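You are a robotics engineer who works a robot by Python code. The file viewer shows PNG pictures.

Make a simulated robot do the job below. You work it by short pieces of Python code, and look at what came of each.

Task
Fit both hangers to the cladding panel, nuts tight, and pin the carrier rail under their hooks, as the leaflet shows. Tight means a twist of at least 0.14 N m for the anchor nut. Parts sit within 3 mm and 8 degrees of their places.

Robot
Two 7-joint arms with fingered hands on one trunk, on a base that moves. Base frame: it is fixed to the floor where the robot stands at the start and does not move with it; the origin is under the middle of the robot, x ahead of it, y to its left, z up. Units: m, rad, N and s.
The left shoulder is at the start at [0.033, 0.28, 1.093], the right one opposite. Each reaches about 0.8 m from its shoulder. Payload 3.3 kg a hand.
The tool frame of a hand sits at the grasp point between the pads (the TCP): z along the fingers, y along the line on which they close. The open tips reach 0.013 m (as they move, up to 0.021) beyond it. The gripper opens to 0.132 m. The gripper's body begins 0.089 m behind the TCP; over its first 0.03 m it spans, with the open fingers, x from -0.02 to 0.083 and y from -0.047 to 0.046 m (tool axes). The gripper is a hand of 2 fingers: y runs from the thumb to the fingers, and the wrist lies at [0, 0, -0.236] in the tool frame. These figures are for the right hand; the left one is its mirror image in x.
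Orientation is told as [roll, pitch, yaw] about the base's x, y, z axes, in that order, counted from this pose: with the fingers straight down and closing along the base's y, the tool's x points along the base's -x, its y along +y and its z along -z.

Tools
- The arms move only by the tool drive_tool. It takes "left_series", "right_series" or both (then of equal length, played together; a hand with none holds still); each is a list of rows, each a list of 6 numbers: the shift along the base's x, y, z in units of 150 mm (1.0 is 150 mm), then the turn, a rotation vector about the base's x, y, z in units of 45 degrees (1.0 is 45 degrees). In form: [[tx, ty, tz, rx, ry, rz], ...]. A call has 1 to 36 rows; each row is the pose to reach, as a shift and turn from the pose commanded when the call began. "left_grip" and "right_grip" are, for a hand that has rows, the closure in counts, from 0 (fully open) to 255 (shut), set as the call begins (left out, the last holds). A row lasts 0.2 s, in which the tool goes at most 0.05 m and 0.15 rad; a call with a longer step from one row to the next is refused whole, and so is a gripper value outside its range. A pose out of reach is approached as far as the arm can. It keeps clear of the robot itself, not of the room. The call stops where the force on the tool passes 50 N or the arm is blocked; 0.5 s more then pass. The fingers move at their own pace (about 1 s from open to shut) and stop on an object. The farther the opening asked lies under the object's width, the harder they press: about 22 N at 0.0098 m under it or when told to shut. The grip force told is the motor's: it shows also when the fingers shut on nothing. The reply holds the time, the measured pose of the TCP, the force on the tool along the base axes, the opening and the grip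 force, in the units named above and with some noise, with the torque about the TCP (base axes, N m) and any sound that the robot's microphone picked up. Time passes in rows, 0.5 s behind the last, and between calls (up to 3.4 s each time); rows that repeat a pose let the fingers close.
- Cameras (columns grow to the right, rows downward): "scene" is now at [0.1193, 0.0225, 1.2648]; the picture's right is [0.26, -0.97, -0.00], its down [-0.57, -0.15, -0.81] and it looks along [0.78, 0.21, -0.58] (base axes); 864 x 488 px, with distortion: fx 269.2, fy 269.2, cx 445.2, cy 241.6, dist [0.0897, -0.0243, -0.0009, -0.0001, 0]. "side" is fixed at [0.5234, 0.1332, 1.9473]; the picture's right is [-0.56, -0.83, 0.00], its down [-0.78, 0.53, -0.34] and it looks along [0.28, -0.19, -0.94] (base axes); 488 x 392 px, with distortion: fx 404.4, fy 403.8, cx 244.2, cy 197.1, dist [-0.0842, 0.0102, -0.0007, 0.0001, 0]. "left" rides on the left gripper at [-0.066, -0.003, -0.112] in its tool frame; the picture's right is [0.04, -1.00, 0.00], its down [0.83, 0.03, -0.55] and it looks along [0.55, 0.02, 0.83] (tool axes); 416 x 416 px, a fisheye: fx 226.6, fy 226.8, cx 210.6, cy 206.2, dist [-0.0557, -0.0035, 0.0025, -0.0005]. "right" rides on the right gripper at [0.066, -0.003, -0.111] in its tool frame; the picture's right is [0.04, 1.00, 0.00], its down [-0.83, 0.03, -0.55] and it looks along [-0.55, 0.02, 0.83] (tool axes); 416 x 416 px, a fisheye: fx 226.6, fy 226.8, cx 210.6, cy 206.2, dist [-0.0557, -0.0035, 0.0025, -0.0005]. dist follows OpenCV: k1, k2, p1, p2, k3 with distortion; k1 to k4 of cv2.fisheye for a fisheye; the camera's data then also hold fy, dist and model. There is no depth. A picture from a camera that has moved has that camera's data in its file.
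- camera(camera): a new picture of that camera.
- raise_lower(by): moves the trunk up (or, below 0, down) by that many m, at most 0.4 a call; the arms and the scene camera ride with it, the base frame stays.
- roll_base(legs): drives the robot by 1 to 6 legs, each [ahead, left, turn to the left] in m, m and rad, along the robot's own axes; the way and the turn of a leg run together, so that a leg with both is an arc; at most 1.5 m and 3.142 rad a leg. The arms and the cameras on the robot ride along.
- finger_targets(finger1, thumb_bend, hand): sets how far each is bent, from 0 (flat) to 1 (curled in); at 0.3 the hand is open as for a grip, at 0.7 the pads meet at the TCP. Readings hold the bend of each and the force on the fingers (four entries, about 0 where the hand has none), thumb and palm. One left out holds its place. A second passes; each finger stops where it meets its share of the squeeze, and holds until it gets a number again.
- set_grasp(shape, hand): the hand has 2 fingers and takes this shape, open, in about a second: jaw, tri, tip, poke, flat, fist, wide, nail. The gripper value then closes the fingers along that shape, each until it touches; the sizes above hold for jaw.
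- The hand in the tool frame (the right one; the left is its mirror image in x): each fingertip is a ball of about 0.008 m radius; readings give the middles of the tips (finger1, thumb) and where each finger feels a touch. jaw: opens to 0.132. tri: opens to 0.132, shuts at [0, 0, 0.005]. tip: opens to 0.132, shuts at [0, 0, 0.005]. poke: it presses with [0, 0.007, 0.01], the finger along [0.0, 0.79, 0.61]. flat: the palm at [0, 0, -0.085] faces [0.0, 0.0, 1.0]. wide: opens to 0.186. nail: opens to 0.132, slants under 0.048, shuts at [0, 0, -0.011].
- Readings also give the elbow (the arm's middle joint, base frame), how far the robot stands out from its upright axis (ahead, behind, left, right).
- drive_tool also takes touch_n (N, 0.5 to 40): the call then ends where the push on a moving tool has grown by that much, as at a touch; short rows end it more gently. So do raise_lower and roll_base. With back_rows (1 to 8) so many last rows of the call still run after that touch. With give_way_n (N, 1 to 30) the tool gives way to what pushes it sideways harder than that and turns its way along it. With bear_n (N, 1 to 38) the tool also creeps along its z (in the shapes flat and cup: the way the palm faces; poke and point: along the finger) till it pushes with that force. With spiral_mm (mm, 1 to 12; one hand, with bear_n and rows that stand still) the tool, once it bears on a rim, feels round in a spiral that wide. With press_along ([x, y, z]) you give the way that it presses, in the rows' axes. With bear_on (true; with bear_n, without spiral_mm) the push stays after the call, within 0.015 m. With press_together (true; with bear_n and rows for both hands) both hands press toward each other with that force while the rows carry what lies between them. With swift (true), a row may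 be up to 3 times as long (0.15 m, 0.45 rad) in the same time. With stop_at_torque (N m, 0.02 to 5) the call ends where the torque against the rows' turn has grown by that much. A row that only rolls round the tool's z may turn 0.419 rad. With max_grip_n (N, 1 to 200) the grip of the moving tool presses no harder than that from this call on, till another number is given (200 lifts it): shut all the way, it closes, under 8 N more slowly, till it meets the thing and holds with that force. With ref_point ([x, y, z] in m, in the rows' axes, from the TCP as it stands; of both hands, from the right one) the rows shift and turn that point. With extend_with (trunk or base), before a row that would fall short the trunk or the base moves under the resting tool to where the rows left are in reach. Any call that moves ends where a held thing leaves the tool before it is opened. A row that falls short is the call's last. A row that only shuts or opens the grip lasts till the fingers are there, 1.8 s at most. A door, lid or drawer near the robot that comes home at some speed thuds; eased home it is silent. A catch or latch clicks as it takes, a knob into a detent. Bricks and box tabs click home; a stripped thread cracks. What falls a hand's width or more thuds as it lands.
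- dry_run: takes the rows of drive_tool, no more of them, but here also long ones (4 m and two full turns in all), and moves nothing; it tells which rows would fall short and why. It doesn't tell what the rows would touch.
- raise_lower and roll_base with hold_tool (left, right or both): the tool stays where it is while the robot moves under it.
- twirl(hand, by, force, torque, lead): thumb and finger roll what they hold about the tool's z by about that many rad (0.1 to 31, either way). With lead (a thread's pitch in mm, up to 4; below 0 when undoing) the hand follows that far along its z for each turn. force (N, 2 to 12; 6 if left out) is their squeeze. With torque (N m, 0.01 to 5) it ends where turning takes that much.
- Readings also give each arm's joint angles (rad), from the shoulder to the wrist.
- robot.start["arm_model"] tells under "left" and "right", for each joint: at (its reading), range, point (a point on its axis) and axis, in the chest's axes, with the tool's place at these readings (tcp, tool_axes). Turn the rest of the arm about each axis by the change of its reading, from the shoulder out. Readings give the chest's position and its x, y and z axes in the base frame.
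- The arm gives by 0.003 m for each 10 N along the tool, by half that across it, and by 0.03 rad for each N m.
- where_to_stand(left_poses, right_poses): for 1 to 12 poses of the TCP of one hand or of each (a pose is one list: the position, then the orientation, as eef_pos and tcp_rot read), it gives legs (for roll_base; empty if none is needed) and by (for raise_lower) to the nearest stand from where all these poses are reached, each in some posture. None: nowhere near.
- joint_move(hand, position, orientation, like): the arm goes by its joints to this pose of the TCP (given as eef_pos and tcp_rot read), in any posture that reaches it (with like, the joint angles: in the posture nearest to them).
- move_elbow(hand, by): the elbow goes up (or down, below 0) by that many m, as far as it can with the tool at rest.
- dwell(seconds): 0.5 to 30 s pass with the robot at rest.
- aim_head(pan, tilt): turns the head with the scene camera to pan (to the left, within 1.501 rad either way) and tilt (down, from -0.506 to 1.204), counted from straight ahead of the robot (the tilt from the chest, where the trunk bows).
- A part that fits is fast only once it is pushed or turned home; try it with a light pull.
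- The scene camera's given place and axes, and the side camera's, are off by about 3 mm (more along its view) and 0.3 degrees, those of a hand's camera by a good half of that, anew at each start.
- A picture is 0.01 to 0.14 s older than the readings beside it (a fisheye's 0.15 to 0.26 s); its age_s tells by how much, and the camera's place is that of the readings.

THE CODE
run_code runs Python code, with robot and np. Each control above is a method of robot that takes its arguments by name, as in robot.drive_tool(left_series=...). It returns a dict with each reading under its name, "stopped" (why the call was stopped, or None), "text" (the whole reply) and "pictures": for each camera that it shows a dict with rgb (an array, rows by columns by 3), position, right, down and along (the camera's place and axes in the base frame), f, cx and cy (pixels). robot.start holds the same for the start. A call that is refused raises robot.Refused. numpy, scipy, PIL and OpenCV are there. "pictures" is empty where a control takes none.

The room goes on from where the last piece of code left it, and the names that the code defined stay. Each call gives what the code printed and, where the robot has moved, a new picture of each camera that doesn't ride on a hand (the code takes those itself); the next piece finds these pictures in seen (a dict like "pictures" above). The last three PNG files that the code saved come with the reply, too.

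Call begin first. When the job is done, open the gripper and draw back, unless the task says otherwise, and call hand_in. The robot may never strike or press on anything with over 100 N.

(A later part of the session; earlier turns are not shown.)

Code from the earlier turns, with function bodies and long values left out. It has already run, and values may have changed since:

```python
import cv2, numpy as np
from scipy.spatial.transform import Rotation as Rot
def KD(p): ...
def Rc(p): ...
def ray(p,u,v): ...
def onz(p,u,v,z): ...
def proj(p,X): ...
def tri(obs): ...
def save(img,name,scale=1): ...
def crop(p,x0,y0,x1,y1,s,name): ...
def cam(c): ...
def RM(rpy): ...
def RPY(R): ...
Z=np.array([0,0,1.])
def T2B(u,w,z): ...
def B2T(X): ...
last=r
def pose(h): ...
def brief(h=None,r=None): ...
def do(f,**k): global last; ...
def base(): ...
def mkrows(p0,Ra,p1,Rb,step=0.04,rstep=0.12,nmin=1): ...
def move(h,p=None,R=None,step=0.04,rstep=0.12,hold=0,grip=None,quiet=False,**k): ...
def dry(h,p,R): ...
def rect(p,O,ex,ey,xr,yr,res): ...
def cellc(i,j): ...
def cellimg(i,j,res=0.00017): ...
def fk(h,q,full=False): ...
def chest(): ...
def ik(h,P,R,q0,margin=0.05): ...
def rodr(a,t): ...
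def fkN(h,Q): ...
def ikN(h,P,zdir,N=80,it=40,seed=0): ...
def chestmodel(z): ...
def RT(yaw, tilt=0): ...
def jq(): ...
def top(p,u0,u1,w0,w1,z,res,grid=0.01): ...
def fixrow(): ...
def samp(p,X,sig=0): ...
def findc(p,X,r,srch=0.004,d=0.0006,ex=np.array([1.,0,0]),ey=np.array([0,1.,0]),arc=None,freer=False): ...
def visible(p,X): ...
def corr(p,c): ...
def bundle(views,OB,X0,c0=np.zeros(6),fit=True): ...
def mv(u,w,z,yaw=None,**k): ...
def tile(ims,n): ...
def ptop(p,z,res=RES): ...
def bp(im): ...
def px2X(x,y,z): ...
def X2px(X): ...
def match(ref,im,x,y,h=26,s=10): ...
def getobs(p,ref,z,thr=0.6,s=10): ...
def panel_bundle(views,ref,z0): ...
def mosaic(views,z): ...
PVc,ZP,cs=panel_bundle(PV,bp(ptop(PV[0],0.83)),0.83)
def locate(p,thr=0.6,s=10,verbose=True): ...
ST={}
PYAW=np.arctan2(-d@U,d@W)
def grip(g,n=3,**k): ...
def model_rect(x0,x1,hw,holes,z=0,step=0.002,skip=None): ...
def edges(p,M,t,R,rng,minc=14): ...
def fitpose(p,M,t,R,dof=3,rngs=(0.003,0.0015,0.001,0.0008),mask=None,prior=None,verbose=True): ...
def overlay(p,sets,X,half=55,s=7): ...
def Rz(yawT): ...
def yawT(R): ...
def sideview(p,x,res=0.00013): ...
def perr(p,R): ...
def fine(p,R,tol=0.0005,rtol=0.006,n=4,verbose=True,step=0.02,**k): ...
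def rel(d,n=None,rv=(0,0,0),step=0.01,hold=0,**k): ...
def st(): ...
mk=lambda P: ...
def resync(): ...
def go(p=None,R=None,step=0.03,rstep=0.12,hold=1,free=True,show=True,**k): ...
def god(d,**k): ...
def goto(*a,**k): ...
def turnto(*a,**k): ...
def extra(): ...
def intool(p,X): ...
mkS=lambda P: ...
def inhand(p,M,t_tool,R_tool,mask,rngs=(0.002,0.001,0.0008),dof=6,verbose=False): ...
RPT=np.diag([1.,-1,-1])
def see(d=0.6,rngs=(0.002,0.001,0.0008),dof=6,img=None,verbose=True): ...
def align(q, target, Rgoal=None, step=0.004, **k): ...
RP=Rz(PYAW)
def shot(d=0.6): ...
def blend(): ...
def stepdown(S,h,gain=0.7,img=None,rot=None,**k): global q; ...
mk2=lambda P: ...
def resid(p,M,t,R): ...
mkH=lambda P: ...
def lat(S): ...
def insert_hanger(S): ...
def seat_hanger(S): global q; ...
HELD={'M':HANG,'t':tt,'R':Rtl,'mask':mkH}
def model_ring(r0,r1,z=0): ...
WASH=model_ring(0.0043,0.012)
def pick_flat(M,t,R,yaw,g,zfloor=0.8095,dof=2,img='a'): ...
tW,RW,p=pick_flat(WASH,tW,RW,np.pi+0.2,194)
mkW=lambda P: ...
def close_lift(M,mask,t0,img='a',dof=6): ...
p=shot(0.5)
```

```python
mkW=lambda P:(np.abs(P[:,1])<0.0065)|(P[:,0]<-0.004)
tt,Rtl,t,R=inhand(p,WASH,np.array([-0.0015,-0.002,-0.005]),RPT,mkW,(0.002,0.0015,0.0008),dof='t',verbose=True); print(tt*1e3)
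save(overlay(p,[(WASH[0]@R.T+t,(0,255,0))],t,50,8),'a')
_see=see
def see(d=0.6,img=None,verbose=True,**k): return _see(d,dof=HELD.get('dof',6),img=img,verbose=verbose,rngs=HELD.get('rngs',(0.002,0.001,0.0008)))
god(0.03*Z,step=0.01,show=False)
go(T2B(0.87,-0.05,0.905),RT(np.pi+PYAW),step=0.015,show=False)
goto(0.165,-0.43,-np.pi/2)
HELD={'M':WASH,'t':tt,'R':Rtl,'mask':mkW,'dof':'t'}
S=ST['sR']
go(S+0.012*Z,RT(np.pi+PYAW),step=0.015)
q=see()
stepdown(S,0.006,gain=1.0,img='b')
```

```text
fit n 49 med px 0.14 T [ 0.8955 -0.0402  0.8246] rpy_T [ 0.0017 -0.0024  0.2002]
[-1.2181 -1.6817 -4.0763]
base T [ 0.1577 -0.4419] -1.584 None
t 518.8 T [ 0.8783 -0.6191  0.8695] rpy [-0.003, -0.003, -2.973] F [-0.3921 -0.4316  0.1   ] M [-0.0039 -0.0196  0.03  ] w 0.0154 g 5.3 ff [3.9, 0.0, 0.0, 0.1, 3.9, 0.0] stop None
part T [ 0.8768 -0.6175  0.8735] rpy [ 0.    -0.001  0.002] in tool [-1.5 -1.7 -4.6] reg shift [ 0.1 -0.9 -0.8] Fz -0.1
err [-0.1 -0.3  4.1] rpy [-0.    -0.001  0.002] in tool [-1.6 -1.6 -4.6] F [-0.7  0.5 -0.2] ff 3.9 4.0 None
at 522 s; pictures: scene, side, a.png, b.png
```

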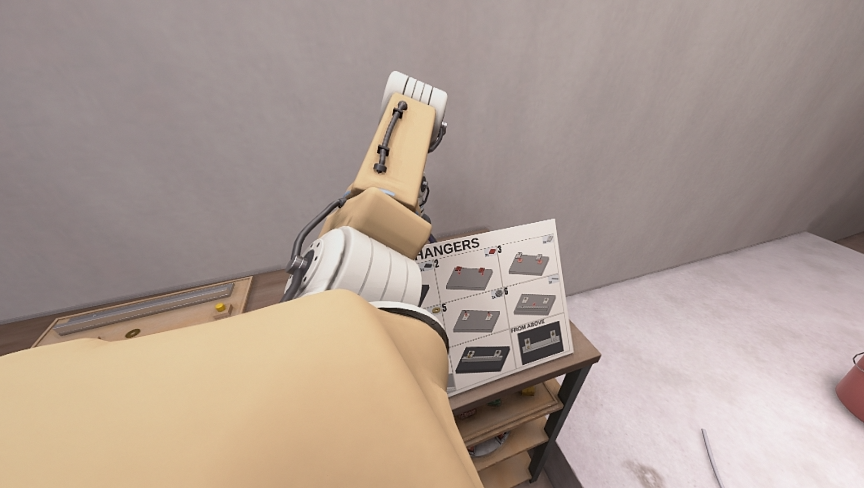

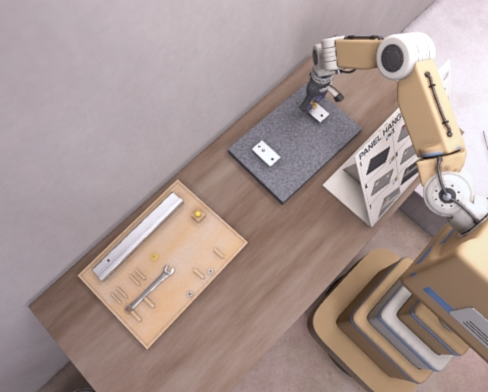

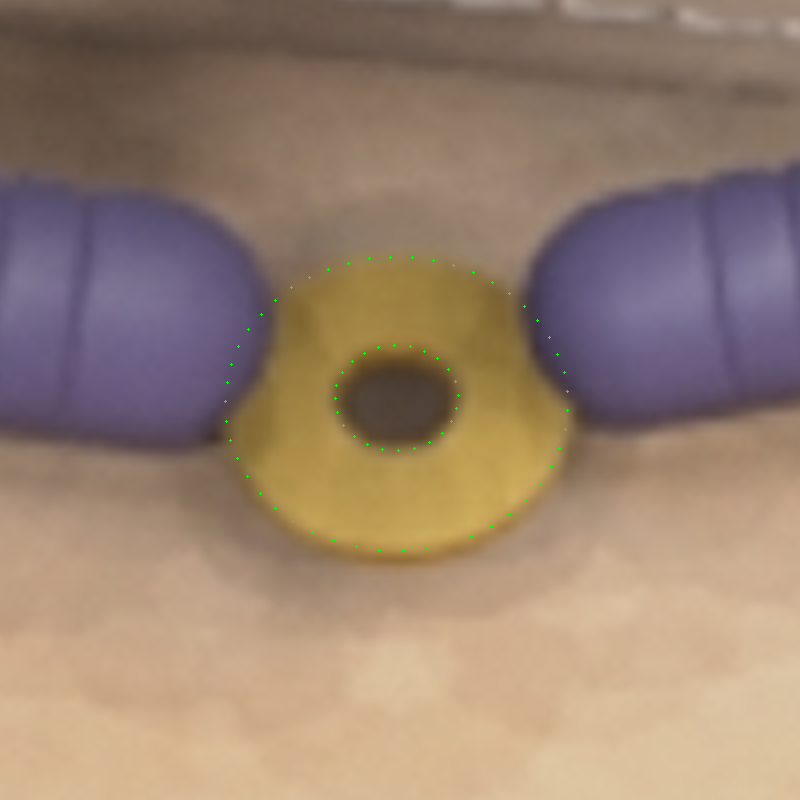

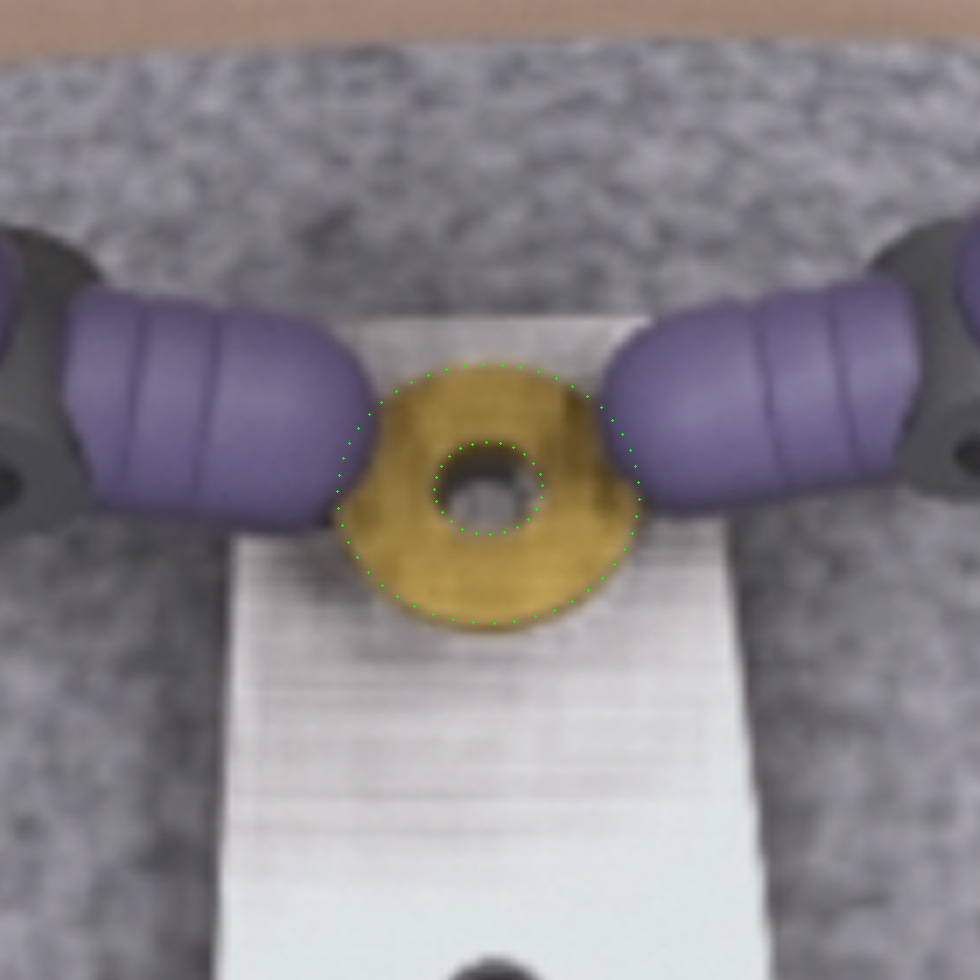

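```python
stepdown(S,0.001,gain=0.5,touch_n=2.5,img='a')
HELD['mask']=lambda P:mkW(P)&(np.hypot(P[:,0],P[:,1])>0.01)
HELD['dof']=2
stepdown(S,-0.002,gain=0.6,touch_n=2.5,img='b')
```

```text
err [-1.  -0.3  0.9] rpy [-0.    -0.001  0.002] in tool [-1.3 -1.4 -4.3] F [ 0.3 -0.8 -0.1] ff 3.8 3.7 None
err [-0.4 -0.5 -0.2] rpy [-0.    -0.001  0.002] in tool [-1.1 -1.1 -4.3] F [ 0.3 -0.1  0.6] ff 4.4 4.0 stopped in row 3 (left hand): the force on the tool changed by as much
at 525 s; pictures: scene, side, a.png, b.png
```

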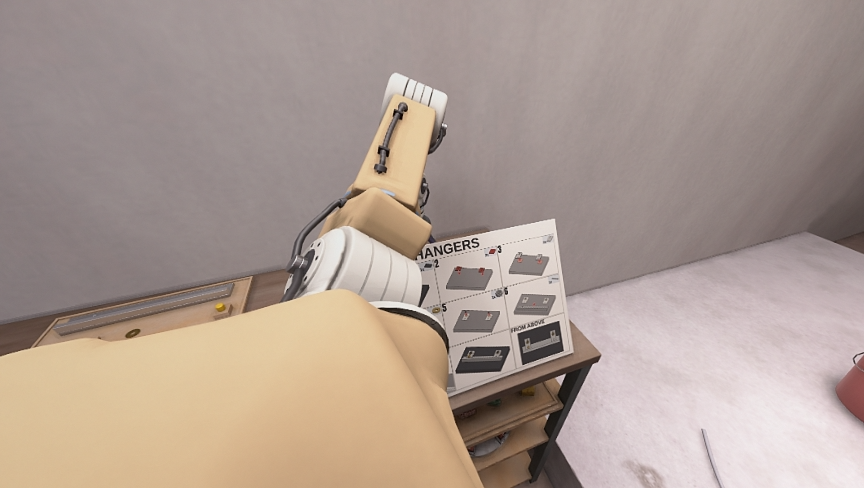

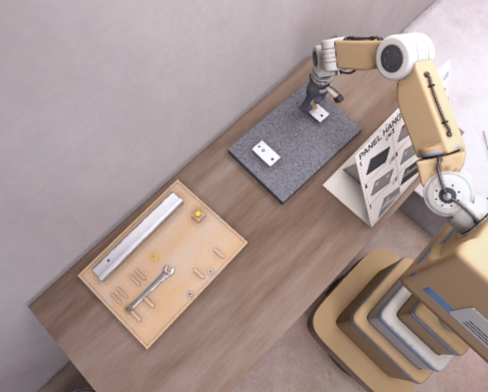

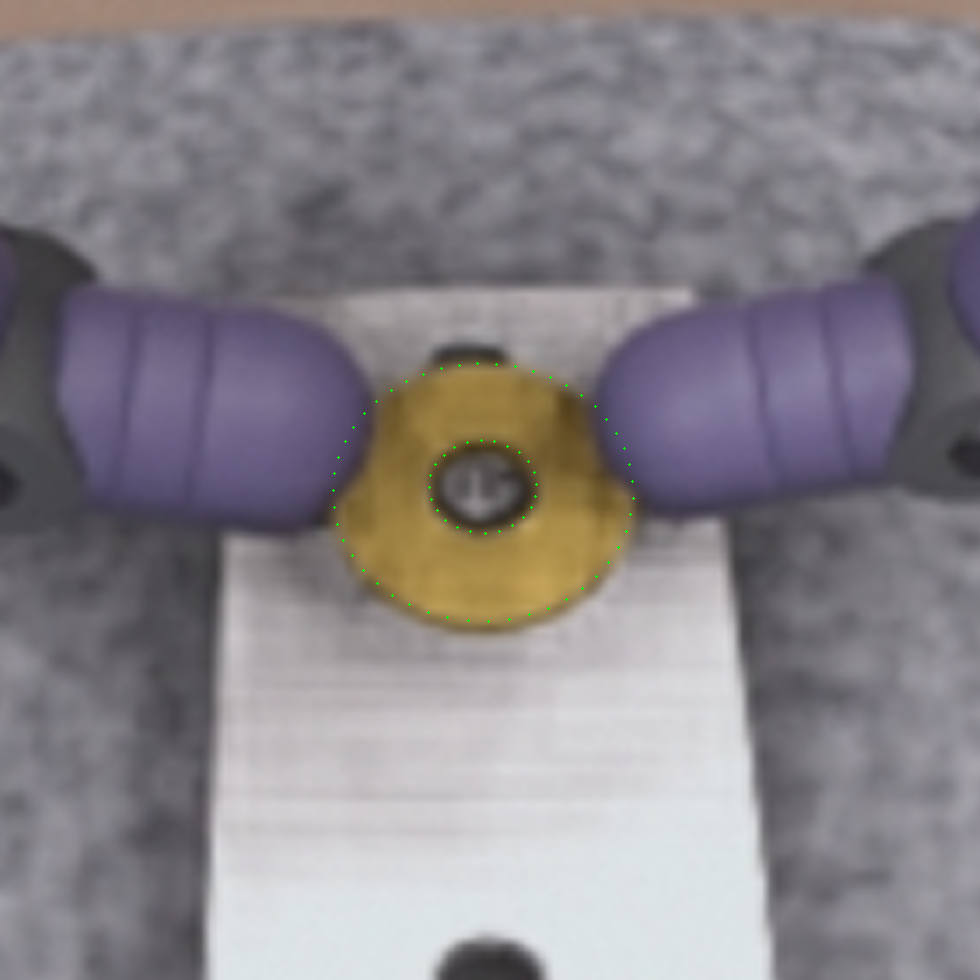

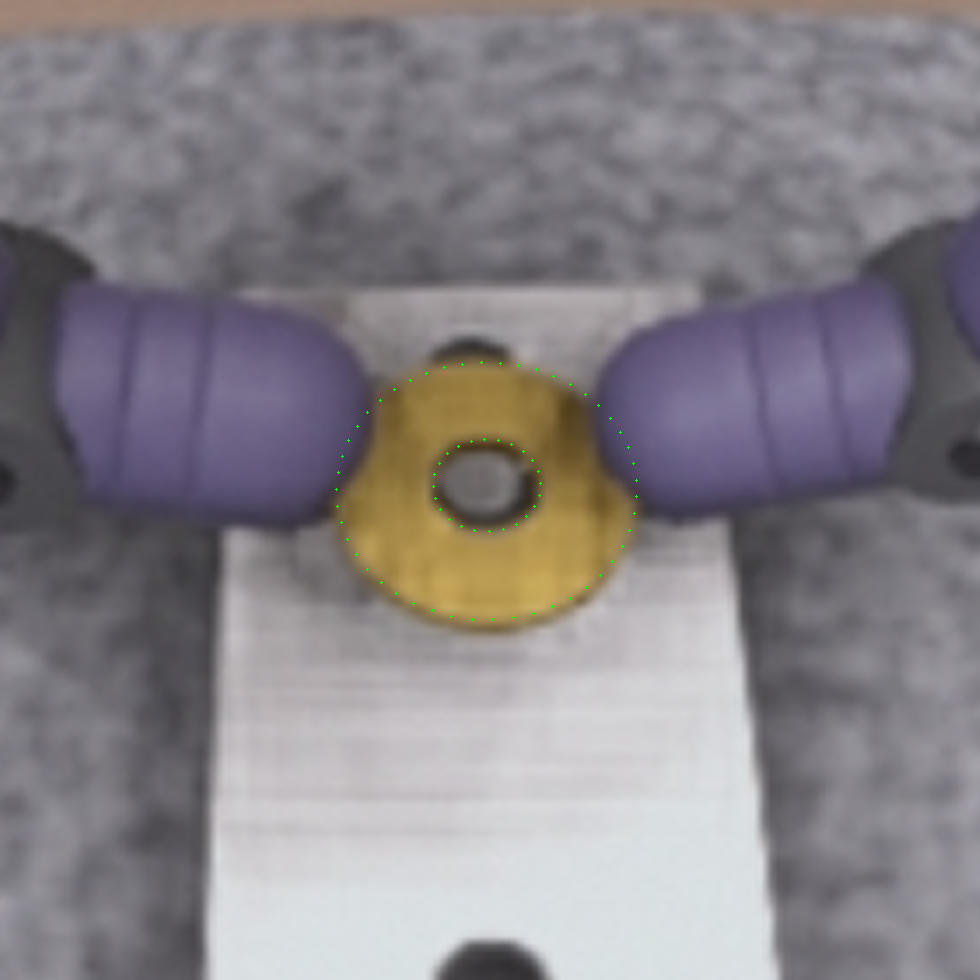

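```python
for h in (-0.001,-0.003,-0.005,-0.007):
    for k in range(3):
        r=stepdown(S,h,gain=0.7,touch_n=3,img='a')
        if q['t'][2]-S[2]<h+0.001: break
    else: break
```

```text
err [-0.5  0.1 -0.3] rpy [-0.    -0.001  0.002] in tool [-1.2 -1.8 -4.3] F [-0.7  0.5  1.8] ff 5.2 4.7 None
err [-0.2  0.1 -4. ] rpy [-0.    -0.001  0.002] in tool [-1.8 -1.7 -4.3] F [ 2.2 -0.6  0.7] ff 4.7 4.9 None
err [ 0.7  0.3 -4.6] rpy [-0.    -0.     0.002] in tool [-0.6 -1.7 -4.3] F [ 1.3 -1.1  0.9] ff 4.3 3.7 None
err [-0.7  0.3 -6.9] rpy [-0.001 -0.     0.002] in tool [-1.4 -1.7 -4.3] F [ 0.7 -0.6  0.1] ff 4.2 3.8 None
at 530 s; pictures: scene, side, a.png
```

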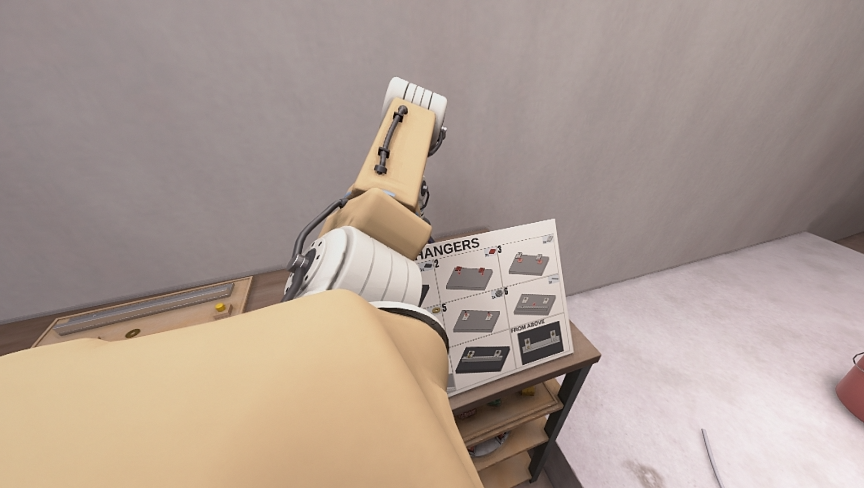

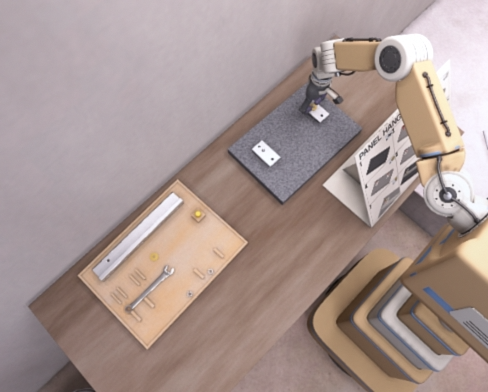

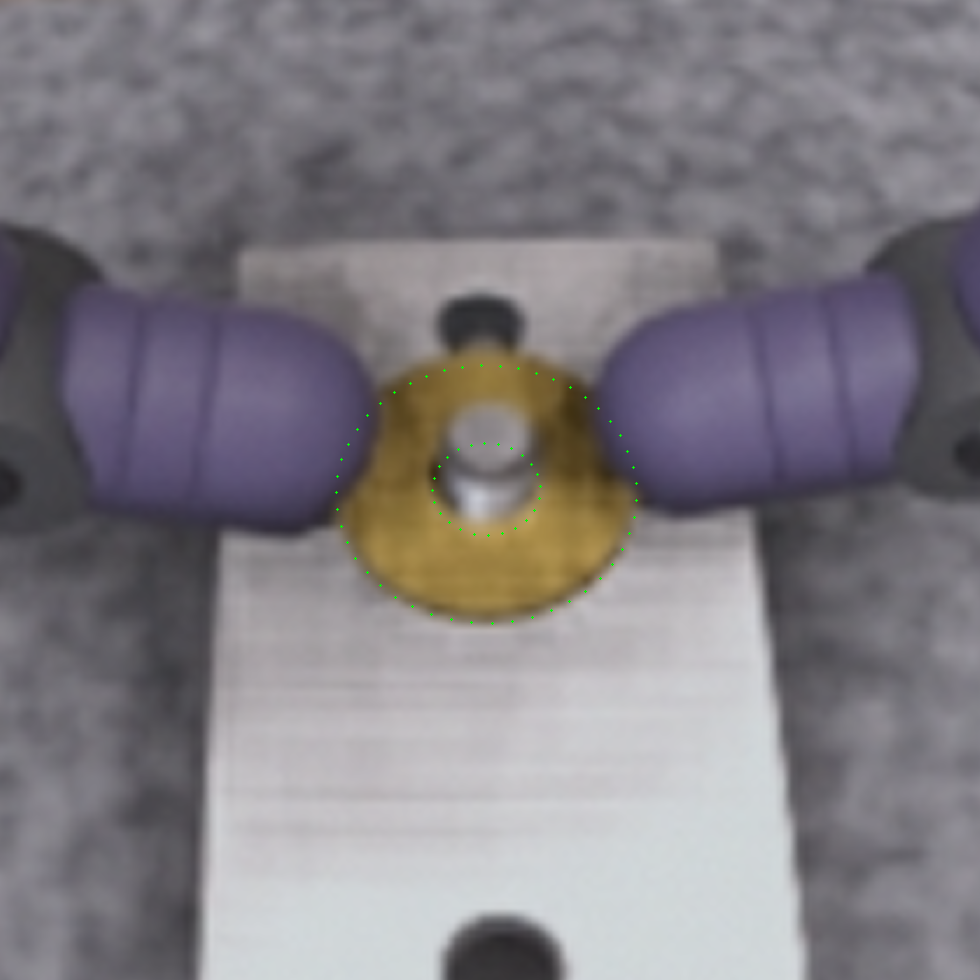

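```python
def release_washer(S,img='a'):
    god(0*Z,hold=4,left_grip=192)
    god(0.035*Z,step=0.006,show=False)
    q=locate(shot())
    t,R=fitpose(q,WASH,np.r_[S[:2],ZP+0.017],RP,'t',mask=lambda P:np.hypot(P[:,0],P[:,1])>0.01); print(B2T(t-S)*1e3,t[2]-ZP)
    save(overlay(q,[(WASH[0]@R.T+t,(0,255,0))],t,50,8),img)
release_washer(S)
go(T2B(0.86,-0.60,0.91),RT(np.pi),show=False)
grip(186,2,max_grip_n=200)
goto(0.175,0.22,-np.pi/2)
go(T2B(0.882,0.0485,0.84),RT(np.pi),step=0.02); jq()
p=shot(); tW,RW=fitpose(p,WASH,T2B(0.8835,0.0487,0.811),Rz(0),2)
save(overlay(p,[(WASH[0]@RW.T+tW,(0,255,0))],tW,130,4),'b')
```

```text
t 532.5 T [ 0.8762 -0.6195  0.8456] rpy [0.001, 0.0, -2.974] F [-0.9805 -0.3142 -0.5   ] M [0.002  0.0098 0.04  ] w 0.0318 g 0.1 ff [0.0, 0.0, 0.1, 0.0, 0.0, 0.1] stop None
loc n 49 med px 0.03 corr [-0.7  0.8  0.2  2.1  1.1 -1.3]
fit n 48 med px 0.19 T [ 0.8746 -0.6188  0.8513] rpy_T [ 0.     0.    -0.033]
[-1.9237  0.5524 -5.0694] 0.020233701335965693
base T [0.1821 0.2028] -1.584 None
t 541.6 T [0.8824 0.0465 0.8406] rpy [-0.002, 0.001, -2.943] F [-0.0198  0.4118  0.1   ] M [ 0.0078 -0.0118  0.02  ] w 0.0349 g 0.1 ff [0.0, 0.0, 0.1, 0.0, 0.0, 0.0] stop None
q [2.398, 0.934, 2.044, 1.47, 0.431, 0.531, 2.108] elbowT [0.7098 0.0554 1.2803] chestz 1.1803
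fit n 58 med px 0.25 T [0.884  0.0504 0.811 ] rpy_T [0. 0. 0.]
at 542 s; pictures: scene, side, a.png, b.png
```

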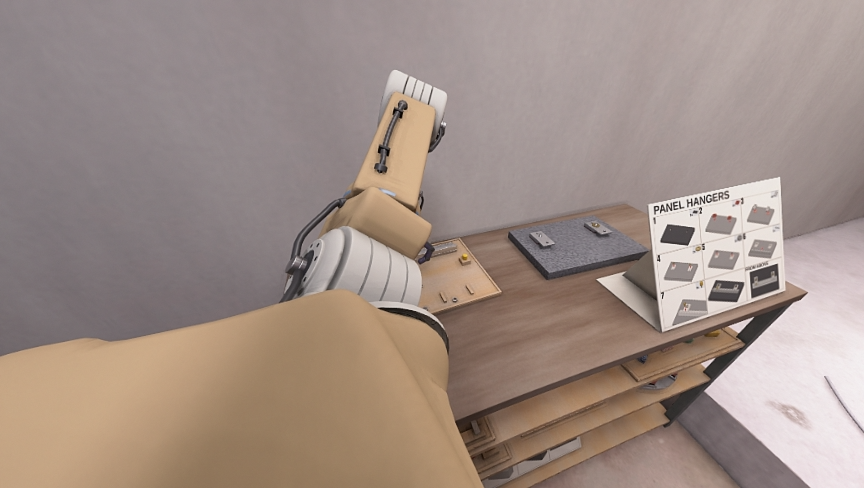

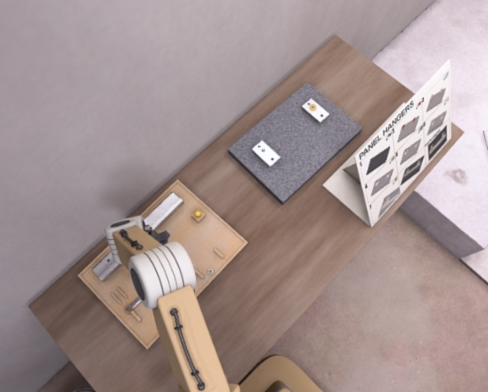

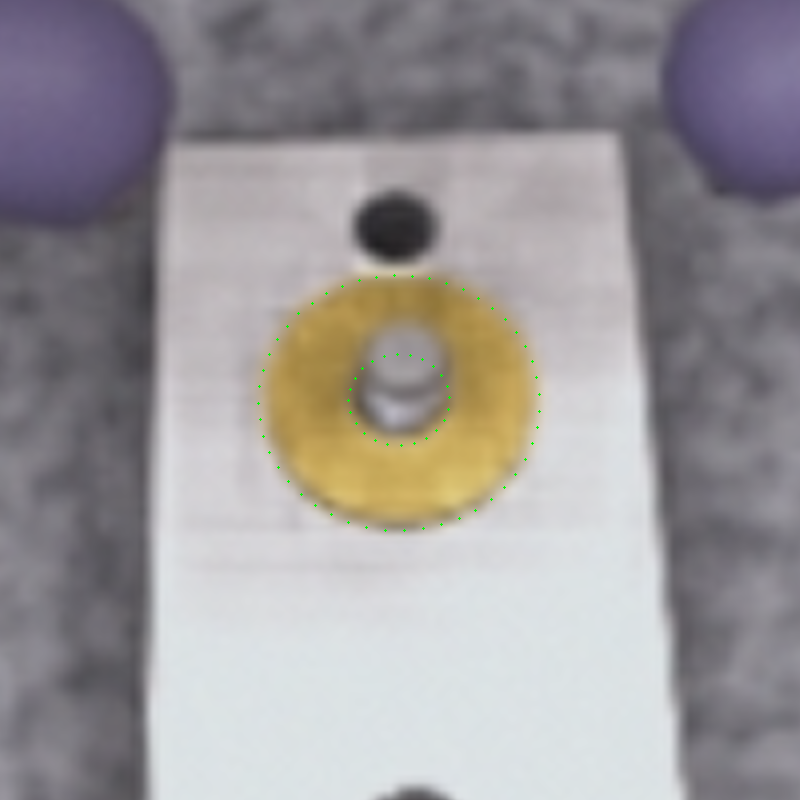

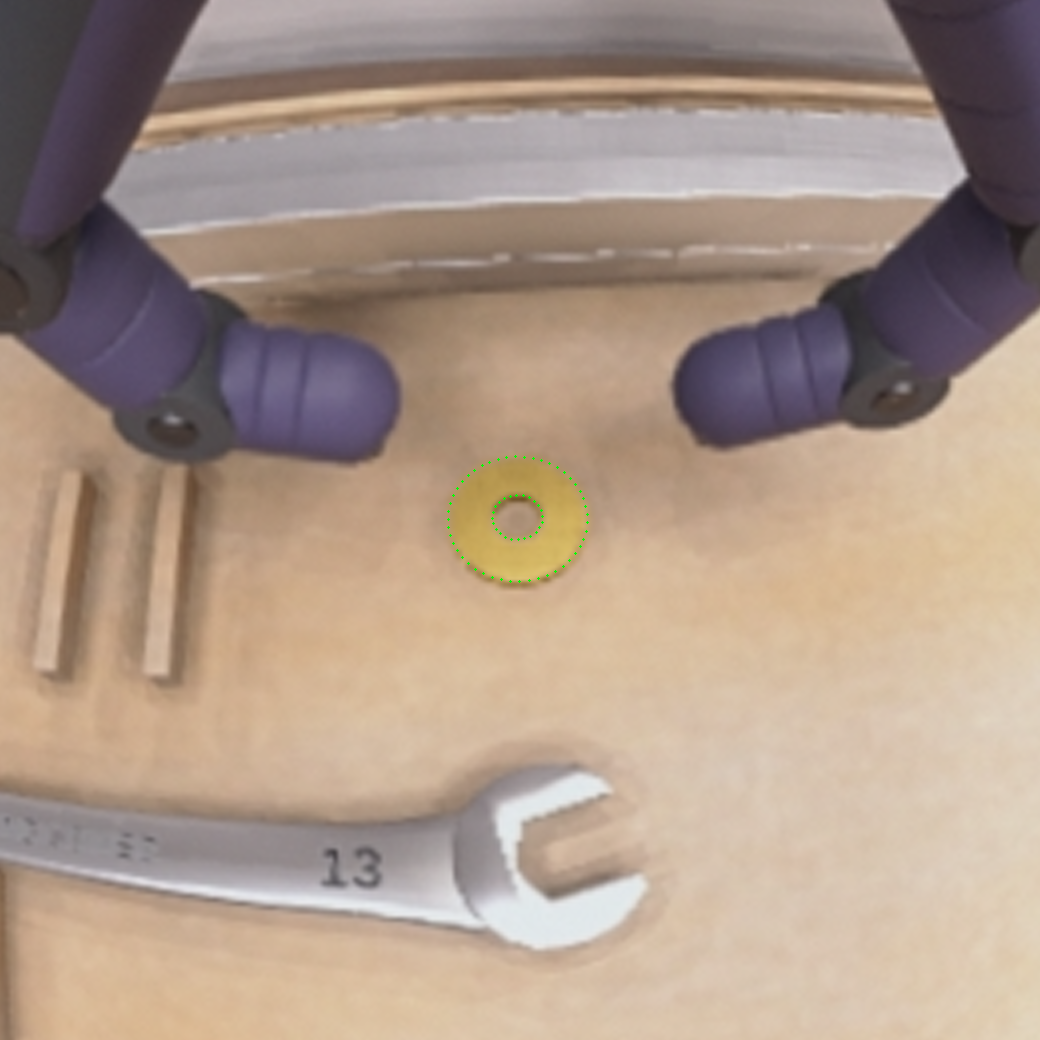

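```python
tW,RW,p=pick_flat(WASH,tW,RW,np.pi,195)
god(0*Z,hold=8,bear_n=3,left_grip=255,max_grip_n=5); print(last['left_fingertips'])
god(0.016*Z,step=0.005)
p=shot(0.5); ym=np.mean([x[1] for x in last['left_fingertips']])
tt,Rtl,t,R=inhand(p,WASH,np.array([-0.001,ym,-0.0045]),RPT,mkW,(0.003,0.0015,0.0008),dof=2,verbose=True); print(tt*1e3)
save(overlay(p,[(WASH[0]@R.T+t,(0,255,0))],t,50,8),'b')
```

```text
fit n 52 med px 0.23 T [0.8841 0.0503 0.811 ] rpy_T [0. 0. 0.]
off [ 2.2502 -1.0602 -6.6383]
off [-0.0293 -1.7192  1.305 ]
off [0.0577 0.3625 1.3147]
t 550.2 T [0.8841 0.0487 0.806 ] rpy [-0.004, 0.001, -2.941] F [0.4506 1.2357 2.8   ] M [ 0.0098 -0.002   0.01  ] w 0.0312 g 0.1 ff [1.2, 0.0, 0.0, 0.1, 2.2, 0.0] stop None
[[-0.0007, 0.0232, -0.011], [-0.0001, -0.0243, -0.0106]]
fit n 62 med px 0.26 T [0.8855 0.0495 0.8105] rpy_T [0. 0. 0.]
in tool [ 0.0485 -0.4896 -5.2765]
t 552.7 T [0.8842 0.0487 0.8058] rpy [-0.002, 0.001, -2.943] F [1.     0.4122 2.7   ] M [ 0.0196 -0.0039 -0.02  ] w 0.0171 g 5.1 ff [6.2, 0.0, 0.0, 0.1, 5.2, 0.0] stop None
[[-0.0001, 0.0156, -0.011], [-0.0002, -0.0182, -0.011]]
t 553.8 T [0.885  0.0484 0.8192] rpy [-0.002, 0.001, -2.941] F [ 0.3331  0.6473 -1.2   ] M [ 0.0255 -0.0255  0.    ] w 0.0164 g 4.9 ff [4.2, 0.1, 0.1, 0.0, 4.1, 0.1] stop None
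fit n 48 med px 0.13 T [0.8849 0.0498 0.8242] rpy_T [ 0.0006 -0.0005  0.0021]
[ 0.0085 -1.4821 -4.4995]
at 554 s; pictures: scene, side, a.png, b.png
```

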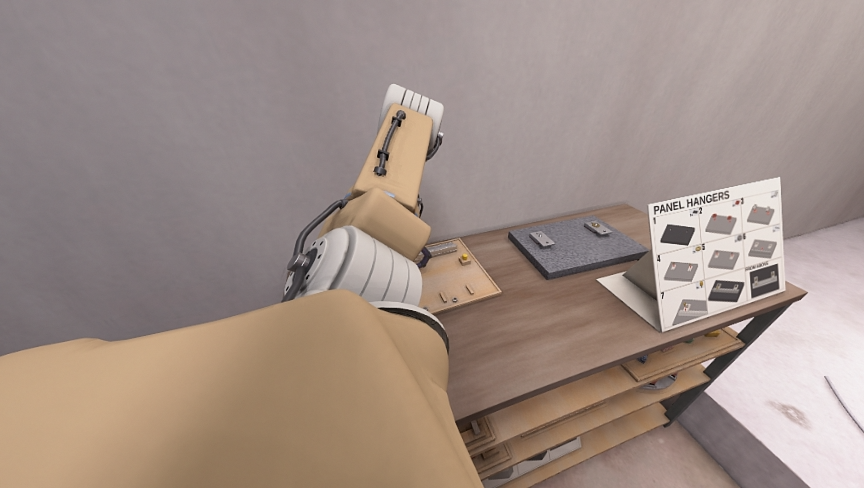

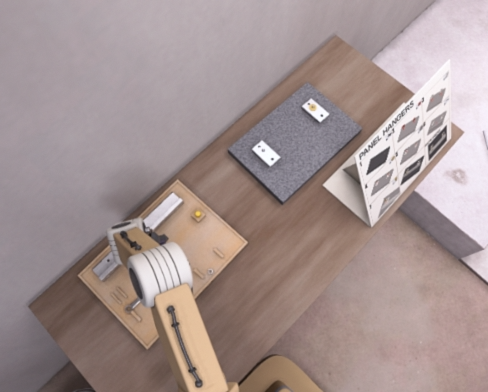

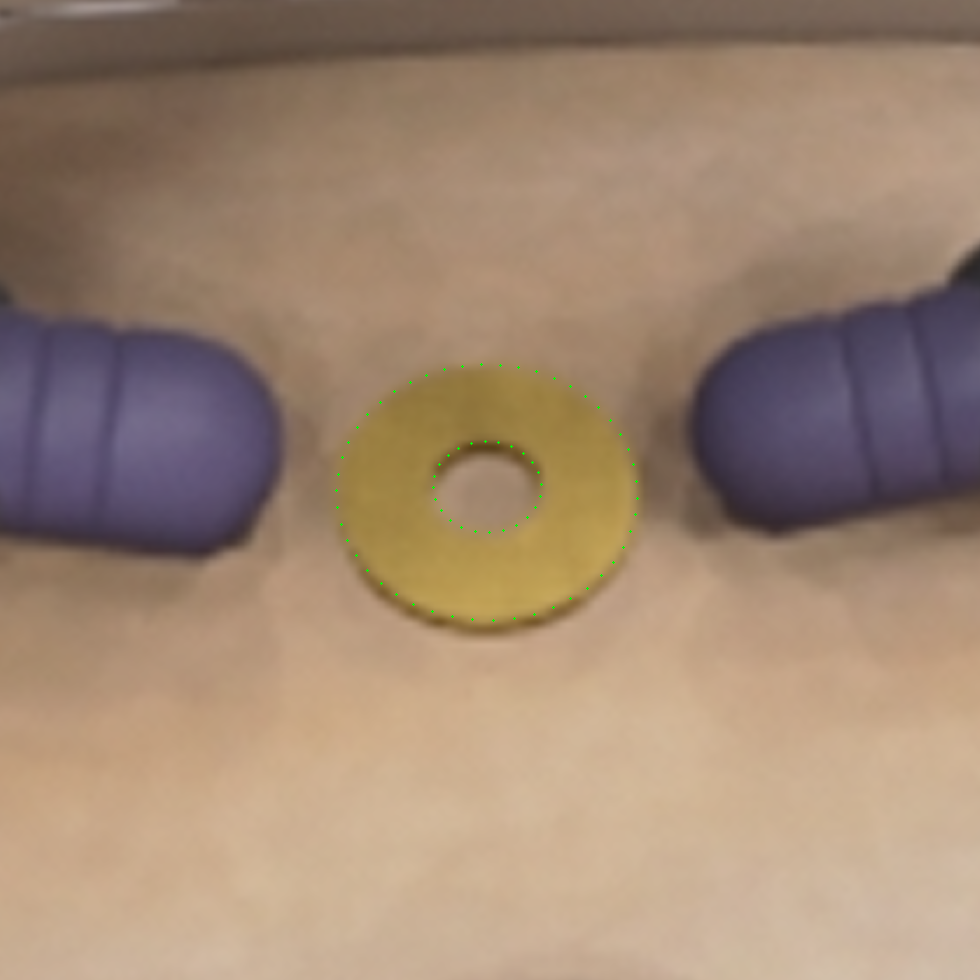

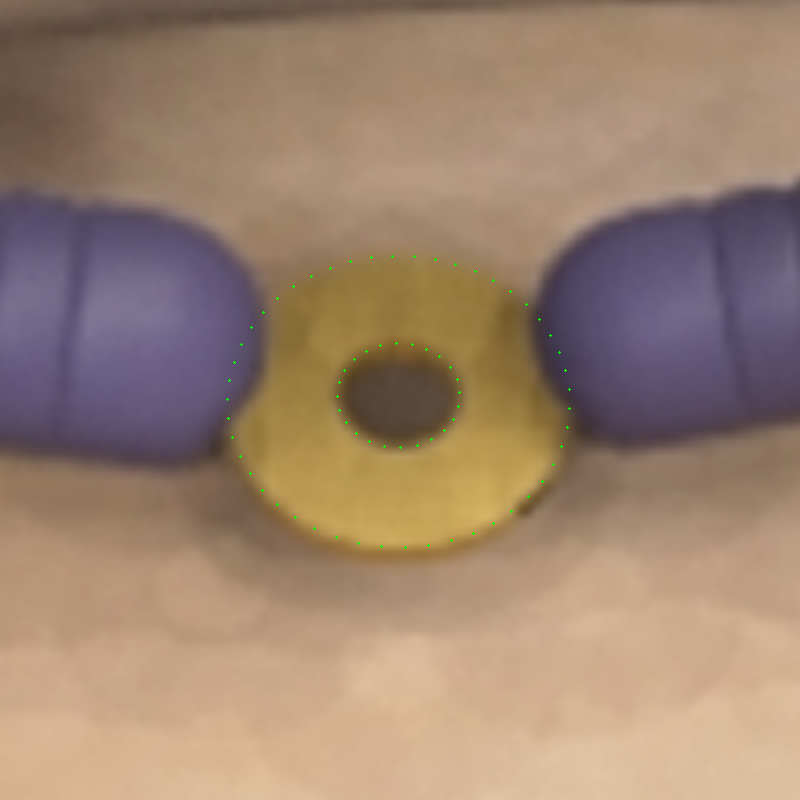

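```python
god(0.03*Z,step=0.01,show=False)
go(T2B(0.87,0.03,0.905),RT(np.pi+PYAW),step=0.015,show=False)
goto(0.165,-0.21,-np.pi/2)
HELD={'M':WASH,'t':tt,'R':Rtl,'mask':mkW,'dof':2,'rngs':(0.0012,0.0008)}
S=ST['sL']
go(S+0.012*Z,RT(np.pi+PYAW),step=0.015)
q=see()
stepdown(S,0.006,gain=1.0)
for i in range(4):
    stepdown(S,0.0045,gain=0.6,img='a')
    if lat(S)<0.0006: break
stepdown(S,0.0005,gain=0.5,touch_n=2.5,img='b')
```

```text
base T [ 0.1632 -0.2116] -1.578 None
t 562.3 T [ 0.8842 -0.3976  0.8706] rpy [-0.001, 0.0, -2.978] F [-1.0004  0.6076 -0.7   ] M [ 0.0078 -0.0118 -0.01  ] w 0.0163 g 4.9 ff [4.1, 0.0, 0.0, 0.0, 4.1, 0.1] stop None
part T [ 0.8848 -0.3966  0.8735] rpy [-0.001 -0.     0.001] in tool [ 0.1 -1.5 -4.5] reg shift [-0.2  0.9  0.3] Fz 0.6
err [-0.6 -2.   5.3] rpy [-0.002 -0.001  0.001] in tool [ 0.1 -1.4 -4.5] F [-0.2  0.6 -0.6] ff 4.2 4.1 None
err [-0.7 -0.4  4.3] rpy [-0.002 -0.     0.001] in tool [ 0.  -1.5 -4.5] F [-0.8 -0.6  0.7] ff 4.6 4.7 None
err [-0.2  0.6  4.3] rpy [-0.002 -0.     0.001] in tool [ 0.  -2.3 -4.5] F [ 0.3 -0.6 -1.2] ff 3.9 4.0 None
err [-0.  -1.   4.4] rpy [-0.002 -0.     0.001] in tool [ 0.1 -1.4 -4.5] F [ 0.8 -0.6 -0.8] ff 4.4 4.5 None
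err [-0.4 -0.7  5.4] rpy [-0.002 -0.     0.001] in tool [ 0.2 -1.3 -4.5] F [ 0.9 -0.2 -0.1] ff 4.5 4.5 None
err [0.1 0.3 0.5] rpy [-0.002 -0.     0.001] in tool [ 0.1 -1.3 -4.5] F [0.1 0.3 0.8] ff 4.5 4.5 None
at 572 s; pictures: scene, side, a.png, b.png
```

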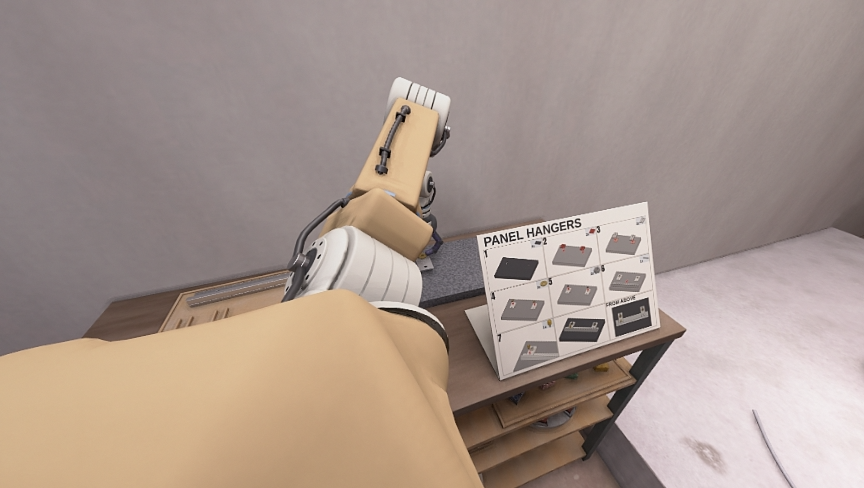

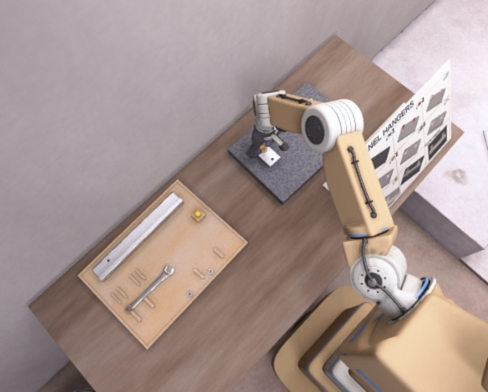

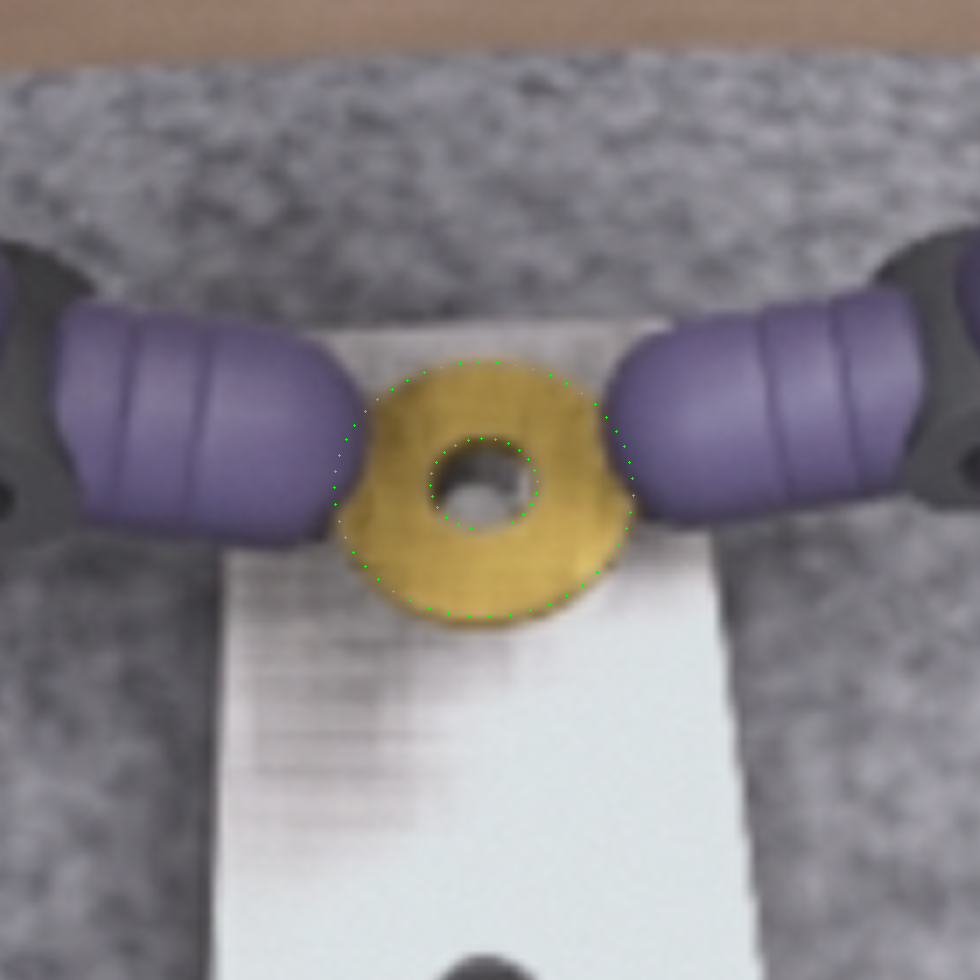

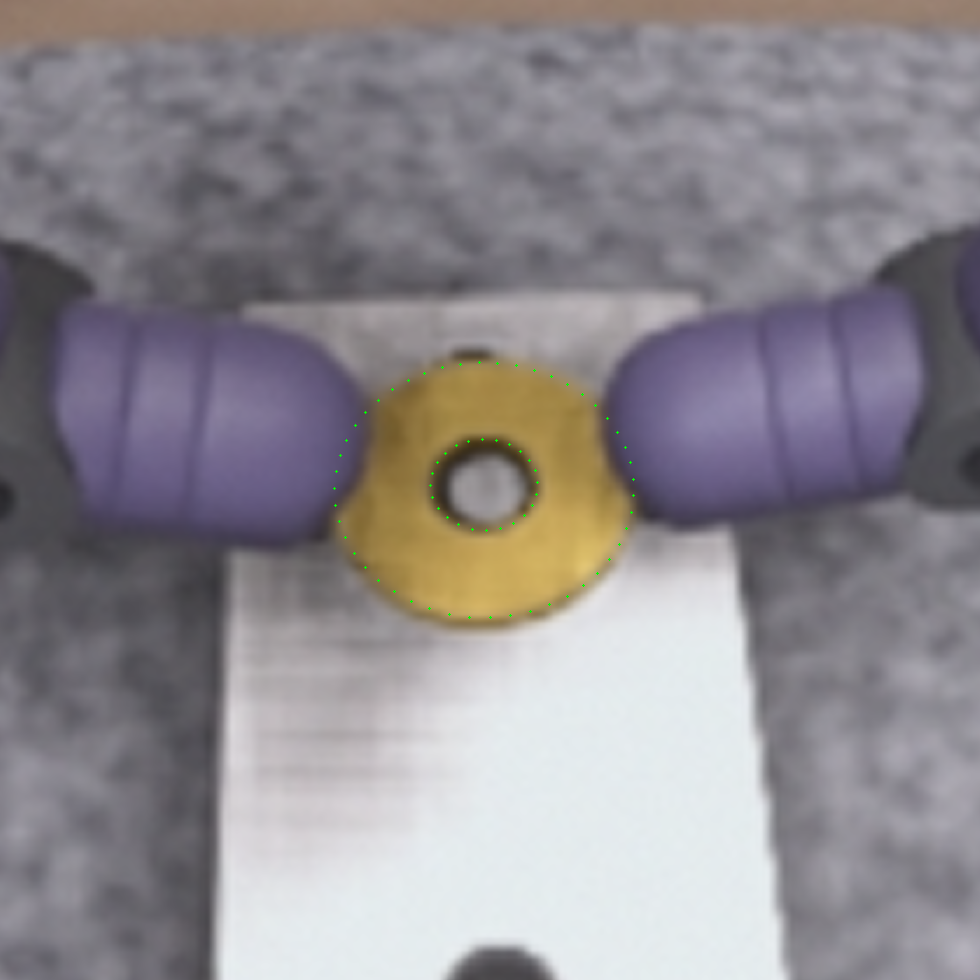

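```python
HELD['mask']=lambda P:mkW(P)&(np.hypot(P[:,0],P[:,1])>0.01)
ok=True
for h in (-0.002,-0.0045,-0.007):
    for k in range(3):
        r=stepdown(S,h,gain=0.5,touch_n=3,img='a')
        if q['t'][2]-S[2]<h+0.001: break
    else: ok=False; break
if ok: release_washer(S,'b')
```

```text
err [ 1.1 -0.4 -1.8] rpy [-0.002 -0.     0.001] in tool [ 1.6 -0.9 -4.5] F [ 0.2 -0.   0.1] ff 3.7 3.7 None
err [ 1.1  0.1 -4.6] rpy [-0.002 -0.     0.001] in tool [ 1.5 -0.6 -4.5] F [ 0.1 -0.5  0.4] ff 3.9 3.5 None
err [ 0.7 -0.4 -7.6] rpy [-0.002 -0.001  0.001] in tool [ 1.  -0.5 -4.5] F [-1.7 -1.2  1.7] ff 4.9 3.9 None
t 577.6 T [ 0.8831 -0.3992  0.8434] rpy [0.001, 0.0, -2.976] F [-1.3725 -0.7458  0.6   ] M [ 0.0255  0.0255 -0.01  ] w 0.0308 g 0.0 ff [0.2, 0.0, 0.1, 0.0, 0.1, 0.0] stop None
loc n 48 med px 0.03 corr [-0.6  0.  -1.   1.9  1.1  0.4]
fit n 48 med px 0.19 T [ 0.8825 -0.3985  0.8514] rpy_T [ 0.     0.    -0.033]
[-1.3322  0.7213 -5.1671] 0.020352164856117794
at 580 s; pictures: scene, side, a.png, b.png
```

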